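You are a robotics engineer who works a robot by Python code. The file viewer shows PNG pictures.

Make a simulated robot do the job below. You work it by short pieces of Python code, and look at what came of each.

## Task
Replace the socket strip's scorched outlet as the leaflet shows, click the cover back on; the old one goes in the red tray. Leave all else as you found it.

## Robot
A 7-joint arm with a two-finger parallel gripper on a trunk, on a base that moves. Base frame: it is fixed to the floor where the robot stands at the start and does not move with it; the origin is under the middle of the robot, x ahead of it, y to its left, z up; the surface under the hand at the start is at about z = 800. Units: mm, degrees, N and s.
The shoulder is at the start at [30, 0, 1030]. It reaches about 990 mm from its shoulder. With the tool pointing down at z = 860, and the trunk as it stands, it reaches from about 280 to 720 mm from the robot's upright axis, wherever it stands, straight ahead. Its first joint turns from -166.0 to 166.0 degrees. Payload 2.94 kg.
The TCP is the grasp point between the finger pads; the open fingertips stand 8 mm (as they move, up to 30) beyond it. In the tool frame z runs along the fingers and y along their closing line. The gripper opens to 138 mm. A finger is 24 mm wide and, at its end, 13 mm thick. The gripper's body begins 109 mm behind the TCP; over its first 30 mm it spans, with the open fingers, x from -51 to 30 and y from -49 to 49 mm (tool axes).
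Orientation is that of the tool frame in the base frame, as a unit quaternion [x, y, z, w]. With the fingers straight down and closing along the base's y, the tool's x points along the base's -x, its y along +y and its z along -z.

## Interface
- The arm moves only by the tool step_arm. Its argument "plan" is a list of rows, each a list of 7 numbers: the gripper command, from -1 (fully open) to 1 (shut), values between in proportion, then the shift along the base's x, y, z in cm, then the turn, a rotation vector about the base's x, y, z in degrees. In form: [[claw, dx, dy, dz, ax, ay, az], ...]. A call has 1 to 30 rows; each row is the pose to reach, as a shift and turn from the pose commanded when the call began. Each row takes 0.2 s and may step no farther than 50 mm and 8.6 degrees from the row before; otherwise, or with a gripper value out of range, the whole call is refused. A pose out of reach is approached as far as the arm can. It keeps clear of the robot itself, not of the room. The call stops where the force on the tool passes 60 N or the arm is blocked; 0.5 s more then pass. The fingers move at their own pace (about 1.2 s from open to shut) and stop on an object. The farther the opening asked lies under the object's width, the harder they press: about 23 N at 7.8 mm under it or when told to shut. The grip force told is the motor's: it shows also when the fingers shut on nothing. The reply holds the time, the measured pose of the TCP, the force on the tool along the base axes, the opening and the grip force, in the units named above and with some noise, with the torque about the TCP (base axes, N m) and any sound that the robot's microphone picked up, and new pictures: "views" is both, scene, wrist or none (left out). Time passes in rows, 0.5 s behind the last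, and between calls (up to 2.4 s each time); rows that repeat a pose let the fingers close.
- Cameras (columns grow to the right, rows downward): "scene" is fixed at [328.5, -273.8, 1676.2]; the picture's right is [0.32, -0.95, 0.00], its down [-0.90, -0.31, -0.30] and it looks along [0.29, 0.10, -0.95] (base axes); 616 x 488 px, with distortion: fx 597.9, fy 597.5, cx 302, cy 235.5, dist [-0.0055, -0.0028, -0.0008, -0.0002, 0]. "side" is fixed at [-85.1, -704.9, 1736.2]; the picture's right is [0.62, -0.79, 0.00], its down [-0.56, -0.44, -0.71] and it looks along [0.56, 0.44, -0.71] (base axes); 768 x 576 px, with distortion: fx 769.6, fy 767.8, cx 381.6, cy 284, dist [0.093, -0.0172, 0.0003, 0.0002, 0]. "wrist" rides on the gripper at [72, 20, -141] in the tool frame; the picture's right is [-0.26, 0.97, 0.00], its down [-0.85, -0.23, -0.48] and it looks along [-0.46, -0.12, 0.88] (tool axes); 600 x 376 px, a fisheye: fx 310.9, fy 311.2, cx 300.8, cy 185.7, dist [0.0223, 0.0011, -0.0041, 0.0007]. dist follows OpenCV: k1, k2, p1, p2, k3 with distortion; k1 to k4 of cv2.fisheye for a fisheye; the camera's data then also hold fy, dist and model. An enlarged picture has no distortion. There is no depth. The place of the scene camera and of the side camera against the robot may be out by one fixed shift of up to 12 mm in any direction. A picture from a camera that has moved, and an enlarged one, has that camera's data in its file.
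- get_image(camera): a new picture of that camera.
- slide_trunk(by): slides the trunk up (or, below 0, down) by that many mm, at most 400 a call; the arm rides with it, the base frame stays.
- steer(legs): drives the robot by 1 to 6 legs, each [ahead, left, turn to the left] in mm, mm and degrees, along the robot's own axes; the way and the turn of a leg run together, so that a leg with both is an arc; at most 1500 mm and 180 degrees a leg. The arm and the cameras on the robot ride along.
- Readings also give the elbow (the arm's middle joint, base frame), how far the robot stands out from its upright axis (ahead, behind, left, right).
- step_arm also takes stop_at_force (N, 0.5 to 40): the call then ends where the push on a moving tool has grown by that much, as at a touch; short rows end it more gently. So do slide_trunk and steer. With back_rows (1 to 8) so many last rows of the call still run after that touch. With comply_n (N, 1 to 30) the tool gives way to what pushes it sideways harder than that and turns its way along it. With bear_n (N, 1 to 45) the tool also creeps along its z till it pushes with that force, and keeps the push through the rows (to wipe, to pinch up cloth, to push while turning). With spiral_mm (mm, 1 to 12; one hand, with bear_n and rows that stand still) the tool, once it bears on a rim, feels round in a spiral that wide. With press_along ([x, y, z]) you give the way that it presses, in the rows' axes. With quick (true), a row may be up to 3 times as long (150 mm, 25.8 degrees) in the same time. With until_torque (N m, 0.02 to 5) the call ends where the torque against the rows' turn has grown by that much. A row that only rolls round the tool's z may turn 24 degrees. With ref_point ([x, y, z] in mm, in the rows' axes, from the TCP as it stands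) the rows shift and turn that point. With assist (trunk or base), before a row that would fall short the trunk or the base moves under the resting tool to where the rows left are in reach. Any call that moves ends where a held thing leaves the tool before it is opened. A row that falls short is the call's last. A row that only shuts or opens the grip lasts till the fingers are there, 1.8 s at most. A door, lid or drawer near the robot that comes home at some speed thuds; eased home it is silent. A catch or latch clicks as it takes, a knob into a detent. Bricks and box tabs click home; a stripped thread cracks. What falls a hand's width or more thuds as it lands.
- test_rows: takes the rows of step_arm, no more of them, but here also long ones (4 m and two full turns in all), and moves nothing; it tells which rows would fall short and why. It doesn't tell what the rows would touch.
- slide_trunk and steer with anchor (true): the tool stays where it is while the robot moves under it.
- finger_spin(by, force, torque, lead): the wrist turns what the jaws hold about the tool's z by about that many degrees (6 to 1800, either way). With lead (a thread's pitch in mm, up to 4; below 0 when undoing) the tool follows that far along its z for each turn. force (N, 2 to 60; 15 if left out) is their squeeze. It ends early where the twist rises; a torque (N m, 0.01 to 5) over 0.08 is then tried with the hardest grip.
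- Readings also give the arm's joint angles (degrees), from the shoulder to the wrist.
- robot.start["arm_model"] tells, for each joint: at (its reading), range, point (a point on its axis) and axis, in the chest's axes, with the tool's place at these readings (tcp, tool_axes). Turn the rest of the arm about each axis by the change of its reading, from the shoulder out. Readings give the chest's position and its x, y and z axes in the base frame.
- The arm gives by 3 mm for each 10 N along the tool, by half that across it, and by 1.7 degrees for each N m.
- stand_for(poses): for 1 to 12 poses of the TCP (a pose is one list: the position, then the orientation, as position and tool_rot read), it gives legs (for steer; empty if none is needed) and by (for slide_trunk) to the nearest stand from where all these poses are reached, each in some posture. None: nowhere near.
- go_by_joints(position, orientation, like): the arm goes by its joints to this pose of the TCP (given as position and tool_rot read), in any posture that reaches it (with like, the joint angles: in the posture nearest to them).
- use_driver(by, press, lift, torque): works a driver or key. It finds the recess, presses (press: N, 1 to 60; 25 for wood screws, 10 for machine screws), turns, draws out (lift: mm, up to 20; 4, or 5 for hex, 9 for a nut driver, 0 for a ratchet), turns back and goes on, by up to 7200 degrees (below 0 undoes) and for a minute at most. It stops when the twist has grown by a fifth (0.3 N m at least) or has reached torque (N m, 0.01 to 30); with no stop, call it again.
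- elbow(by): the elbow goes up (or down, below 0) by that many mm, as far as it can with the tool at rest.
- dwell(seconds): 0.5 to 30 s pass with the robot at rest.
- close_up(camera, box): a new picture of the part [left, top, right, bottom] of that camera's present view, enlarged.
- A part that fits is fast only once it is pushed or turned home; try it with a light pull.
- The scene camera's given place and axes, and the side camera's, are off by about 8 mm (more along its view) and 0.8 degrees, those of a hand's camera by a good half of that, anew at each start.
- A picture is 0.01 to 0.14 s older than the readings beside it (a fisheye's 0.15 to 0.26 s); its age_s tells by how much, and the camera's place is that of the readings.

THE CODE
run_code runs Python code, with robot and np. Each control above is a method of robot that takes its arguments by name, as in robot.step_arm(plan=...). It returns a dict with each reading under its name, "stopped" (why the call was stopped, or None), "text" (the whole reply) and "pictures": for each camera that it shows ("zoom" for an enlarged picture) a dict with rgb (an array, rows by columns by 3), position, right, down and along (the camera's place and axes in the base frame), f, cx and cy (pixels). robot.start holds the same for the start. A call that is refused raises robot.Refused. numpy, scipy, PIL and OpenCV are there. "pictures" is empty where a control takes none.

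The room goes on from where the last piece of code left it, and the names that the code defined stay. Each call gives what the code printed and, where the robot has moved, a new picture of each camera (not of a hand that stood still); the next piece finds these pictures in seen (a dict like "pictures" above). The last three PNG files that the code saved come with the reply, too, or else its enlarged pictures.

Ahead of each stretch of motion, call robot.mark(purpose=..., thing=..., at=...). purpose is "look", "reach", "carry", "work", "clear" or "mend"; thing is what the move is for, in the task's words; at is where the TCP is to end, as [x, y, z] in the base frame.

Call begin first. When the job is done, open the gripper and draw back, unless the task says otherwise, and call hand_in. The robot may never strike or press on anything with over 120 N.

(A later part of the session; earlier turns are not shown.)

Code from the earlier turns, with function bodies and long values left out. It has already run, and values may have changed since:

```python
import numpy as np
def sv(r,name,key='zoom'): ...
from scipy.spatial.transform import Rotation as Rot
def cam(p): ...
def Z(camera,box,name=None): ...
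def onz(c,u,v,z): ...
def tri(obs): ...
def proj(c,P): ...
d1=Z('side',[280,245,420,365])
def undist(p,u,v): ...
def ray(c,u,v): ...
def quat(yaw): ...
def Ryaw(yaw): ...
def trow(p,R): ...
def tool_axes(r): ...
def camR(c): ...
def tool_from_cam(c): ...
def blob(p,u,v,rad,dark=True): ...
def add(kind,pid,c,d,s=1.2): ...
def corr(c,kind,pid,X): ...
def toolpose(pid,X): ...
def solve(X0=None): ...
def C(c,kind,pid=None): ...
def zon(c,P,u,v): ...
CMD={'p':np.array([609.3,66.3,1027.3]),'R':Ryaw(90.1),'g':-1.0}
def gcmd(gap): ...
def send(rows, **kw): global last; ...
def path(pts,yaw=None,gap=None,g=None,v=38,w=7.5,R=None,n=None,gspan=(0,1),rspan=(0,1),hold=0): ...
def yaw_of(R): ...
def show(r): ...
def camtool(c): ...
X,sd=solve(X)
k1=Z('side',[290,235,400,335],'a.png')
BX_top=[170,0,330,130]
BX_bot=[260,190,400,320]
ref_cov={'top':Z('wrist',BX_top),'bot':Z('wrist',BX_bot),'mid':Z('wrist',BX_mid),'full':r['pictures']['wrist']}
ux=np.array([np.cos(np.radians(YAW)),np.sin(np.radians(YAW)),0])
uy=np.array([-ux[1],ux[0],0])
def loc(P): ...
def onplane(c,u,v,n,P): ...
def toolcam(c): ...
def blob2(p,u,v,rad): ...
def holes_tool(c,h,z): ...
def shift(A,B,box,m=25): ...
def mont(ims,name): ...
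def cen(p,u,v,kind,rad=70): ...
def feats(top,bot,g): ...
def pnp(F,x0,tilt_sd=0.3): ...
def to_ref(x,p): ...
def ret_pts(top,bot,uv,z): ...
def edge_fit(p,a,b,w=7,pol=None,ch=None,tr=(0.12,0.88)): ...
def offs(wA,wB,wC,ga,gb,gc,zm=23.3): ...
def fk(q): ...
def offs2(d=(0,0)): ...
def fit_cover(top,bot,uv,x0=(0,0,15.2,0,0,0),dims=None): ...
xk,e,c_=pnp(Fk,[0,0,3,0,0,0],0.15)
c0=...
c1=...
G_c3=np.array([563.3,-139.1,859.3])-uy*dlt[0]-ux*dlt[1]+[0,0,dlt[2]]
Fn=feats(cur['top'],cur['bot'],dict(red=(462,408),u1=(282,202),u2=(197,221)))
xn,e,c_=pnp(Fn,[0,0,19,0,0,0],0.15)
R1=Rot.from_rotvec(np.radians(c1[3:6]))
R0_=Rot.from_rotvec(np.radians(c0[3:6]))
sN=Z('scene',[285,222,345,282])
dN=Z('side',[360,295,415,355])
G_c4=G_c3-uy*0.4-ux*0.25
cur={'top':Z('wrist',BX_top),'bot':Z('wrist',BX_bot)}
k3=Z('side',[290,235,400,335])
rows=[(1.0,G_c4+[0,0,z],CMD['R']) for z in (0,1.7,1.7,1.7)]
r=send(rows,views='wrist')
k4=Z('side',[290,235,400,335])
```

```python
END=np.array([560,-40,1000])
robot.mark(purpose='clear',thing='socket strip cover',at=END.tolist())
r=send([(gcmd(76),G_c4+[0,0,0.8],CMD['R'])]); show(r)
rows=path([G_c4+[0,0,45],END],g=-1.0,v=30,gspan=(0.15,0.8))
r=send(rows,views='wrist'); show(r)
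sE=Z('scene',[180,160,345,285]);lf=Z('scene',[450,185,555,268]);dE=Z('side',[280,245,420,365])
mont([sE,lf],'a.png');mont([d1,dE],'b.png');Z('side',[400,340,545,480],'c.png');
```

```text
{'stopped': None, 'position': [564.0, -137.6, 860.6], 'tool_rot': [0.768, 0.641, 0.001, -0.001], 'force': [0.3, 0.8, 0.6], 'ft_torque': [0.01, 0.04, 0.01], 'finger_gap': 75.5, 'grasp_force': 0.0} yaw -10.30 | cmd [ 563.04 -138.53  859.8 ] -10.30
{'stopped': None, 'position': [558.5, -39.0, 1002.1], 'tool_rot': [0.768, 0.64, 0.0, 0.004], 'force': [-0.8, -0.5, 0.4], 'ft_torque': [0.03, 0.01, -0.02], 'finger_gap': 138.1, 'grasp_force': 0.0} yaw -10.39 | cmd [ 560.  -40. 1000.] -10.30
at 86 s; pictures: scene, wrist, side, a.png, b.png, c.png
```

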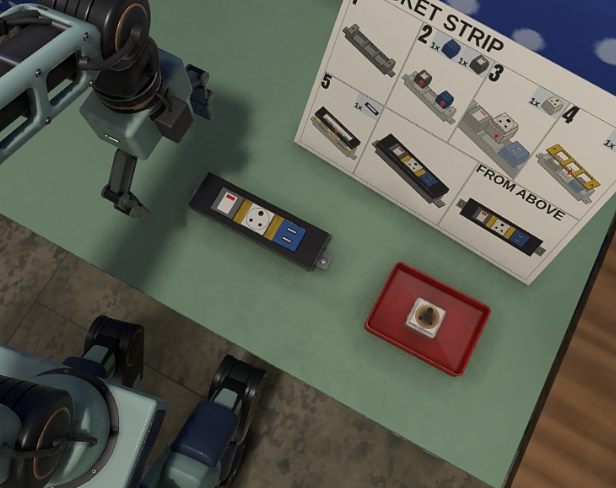

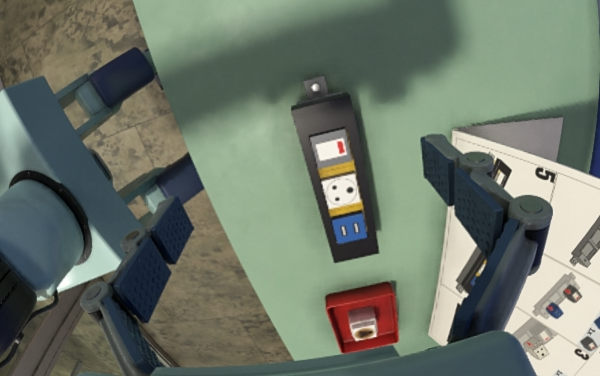

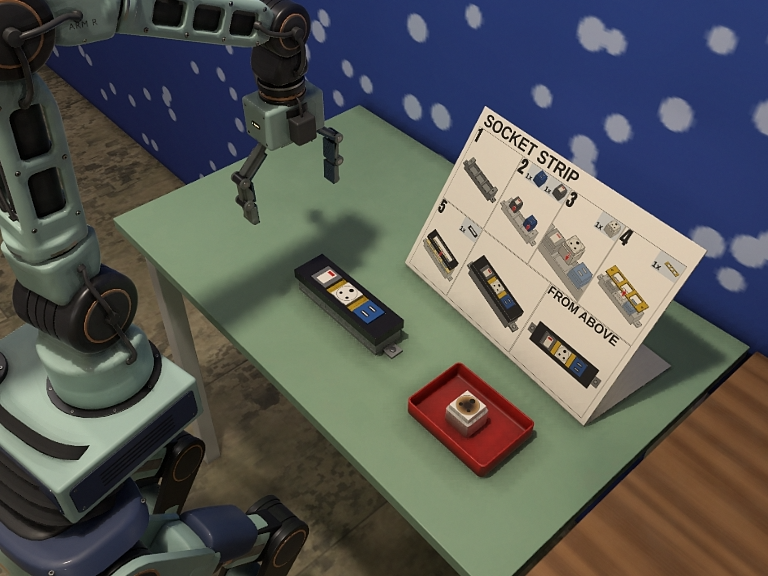

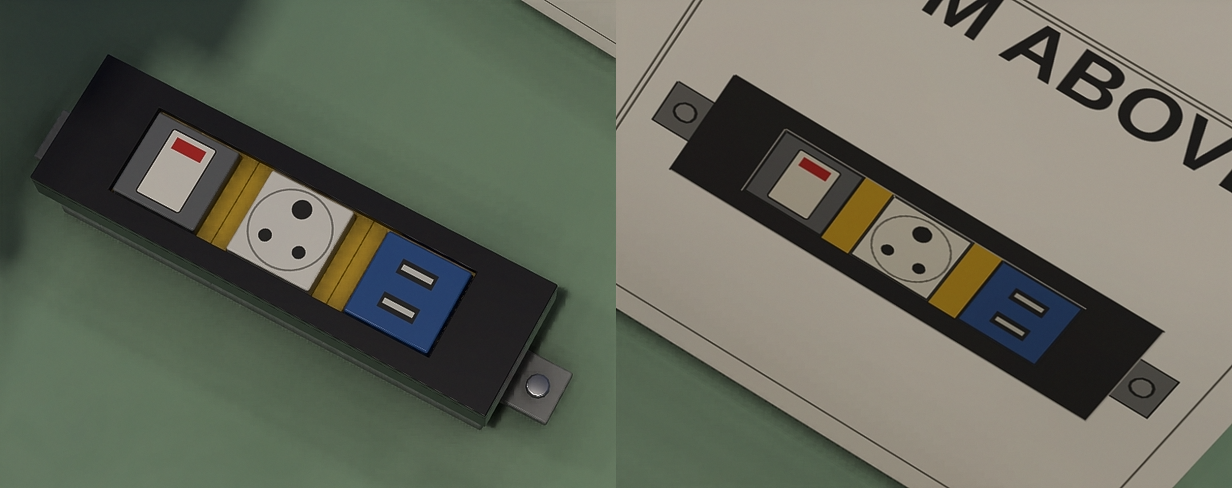

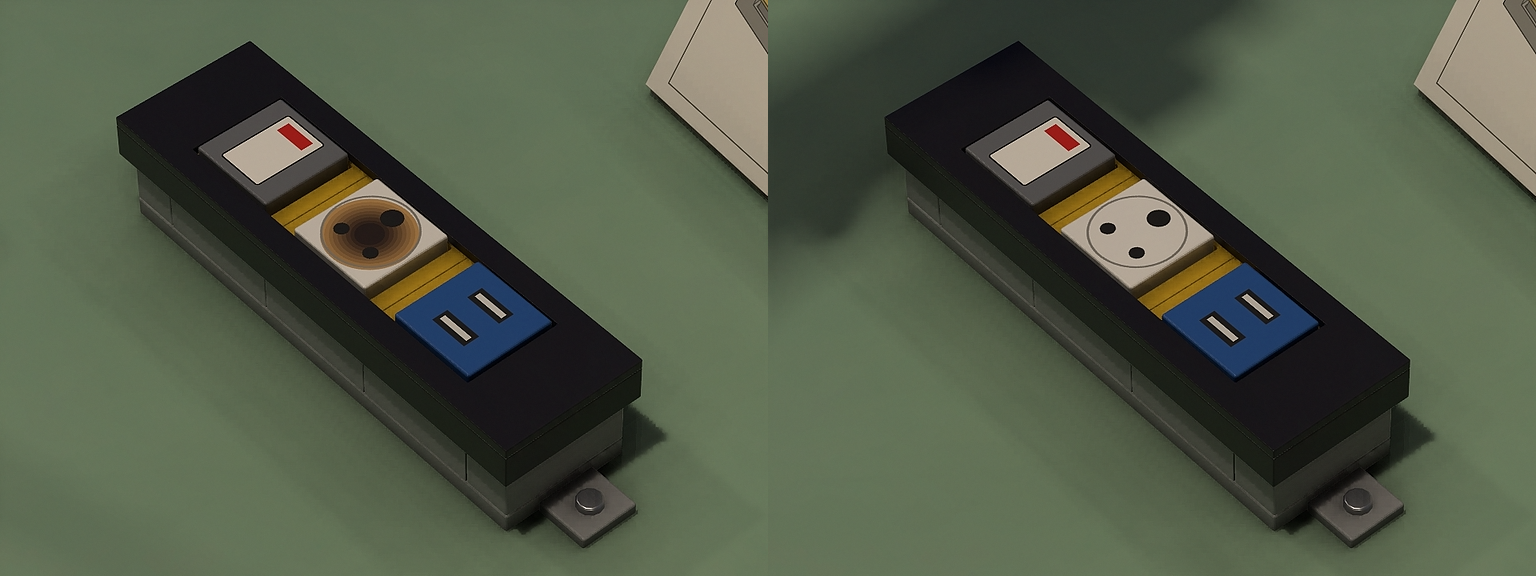

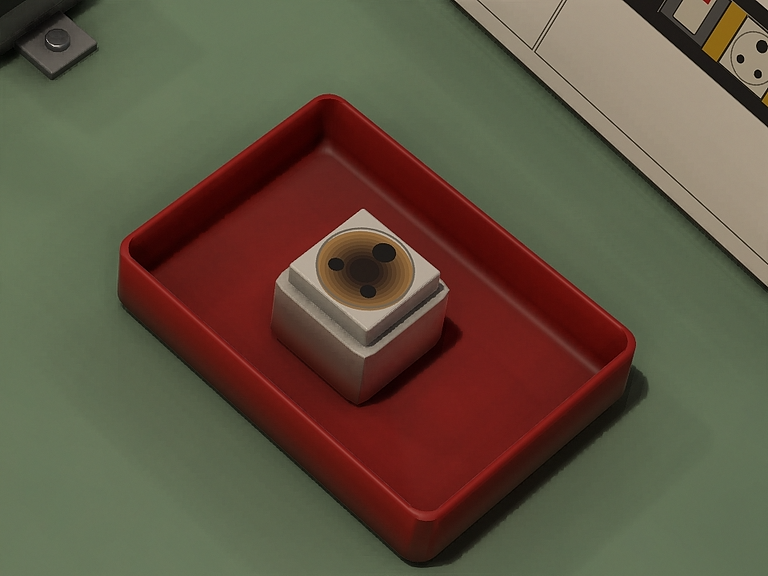

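Request:
hand_in()

```text
Handed in.
```

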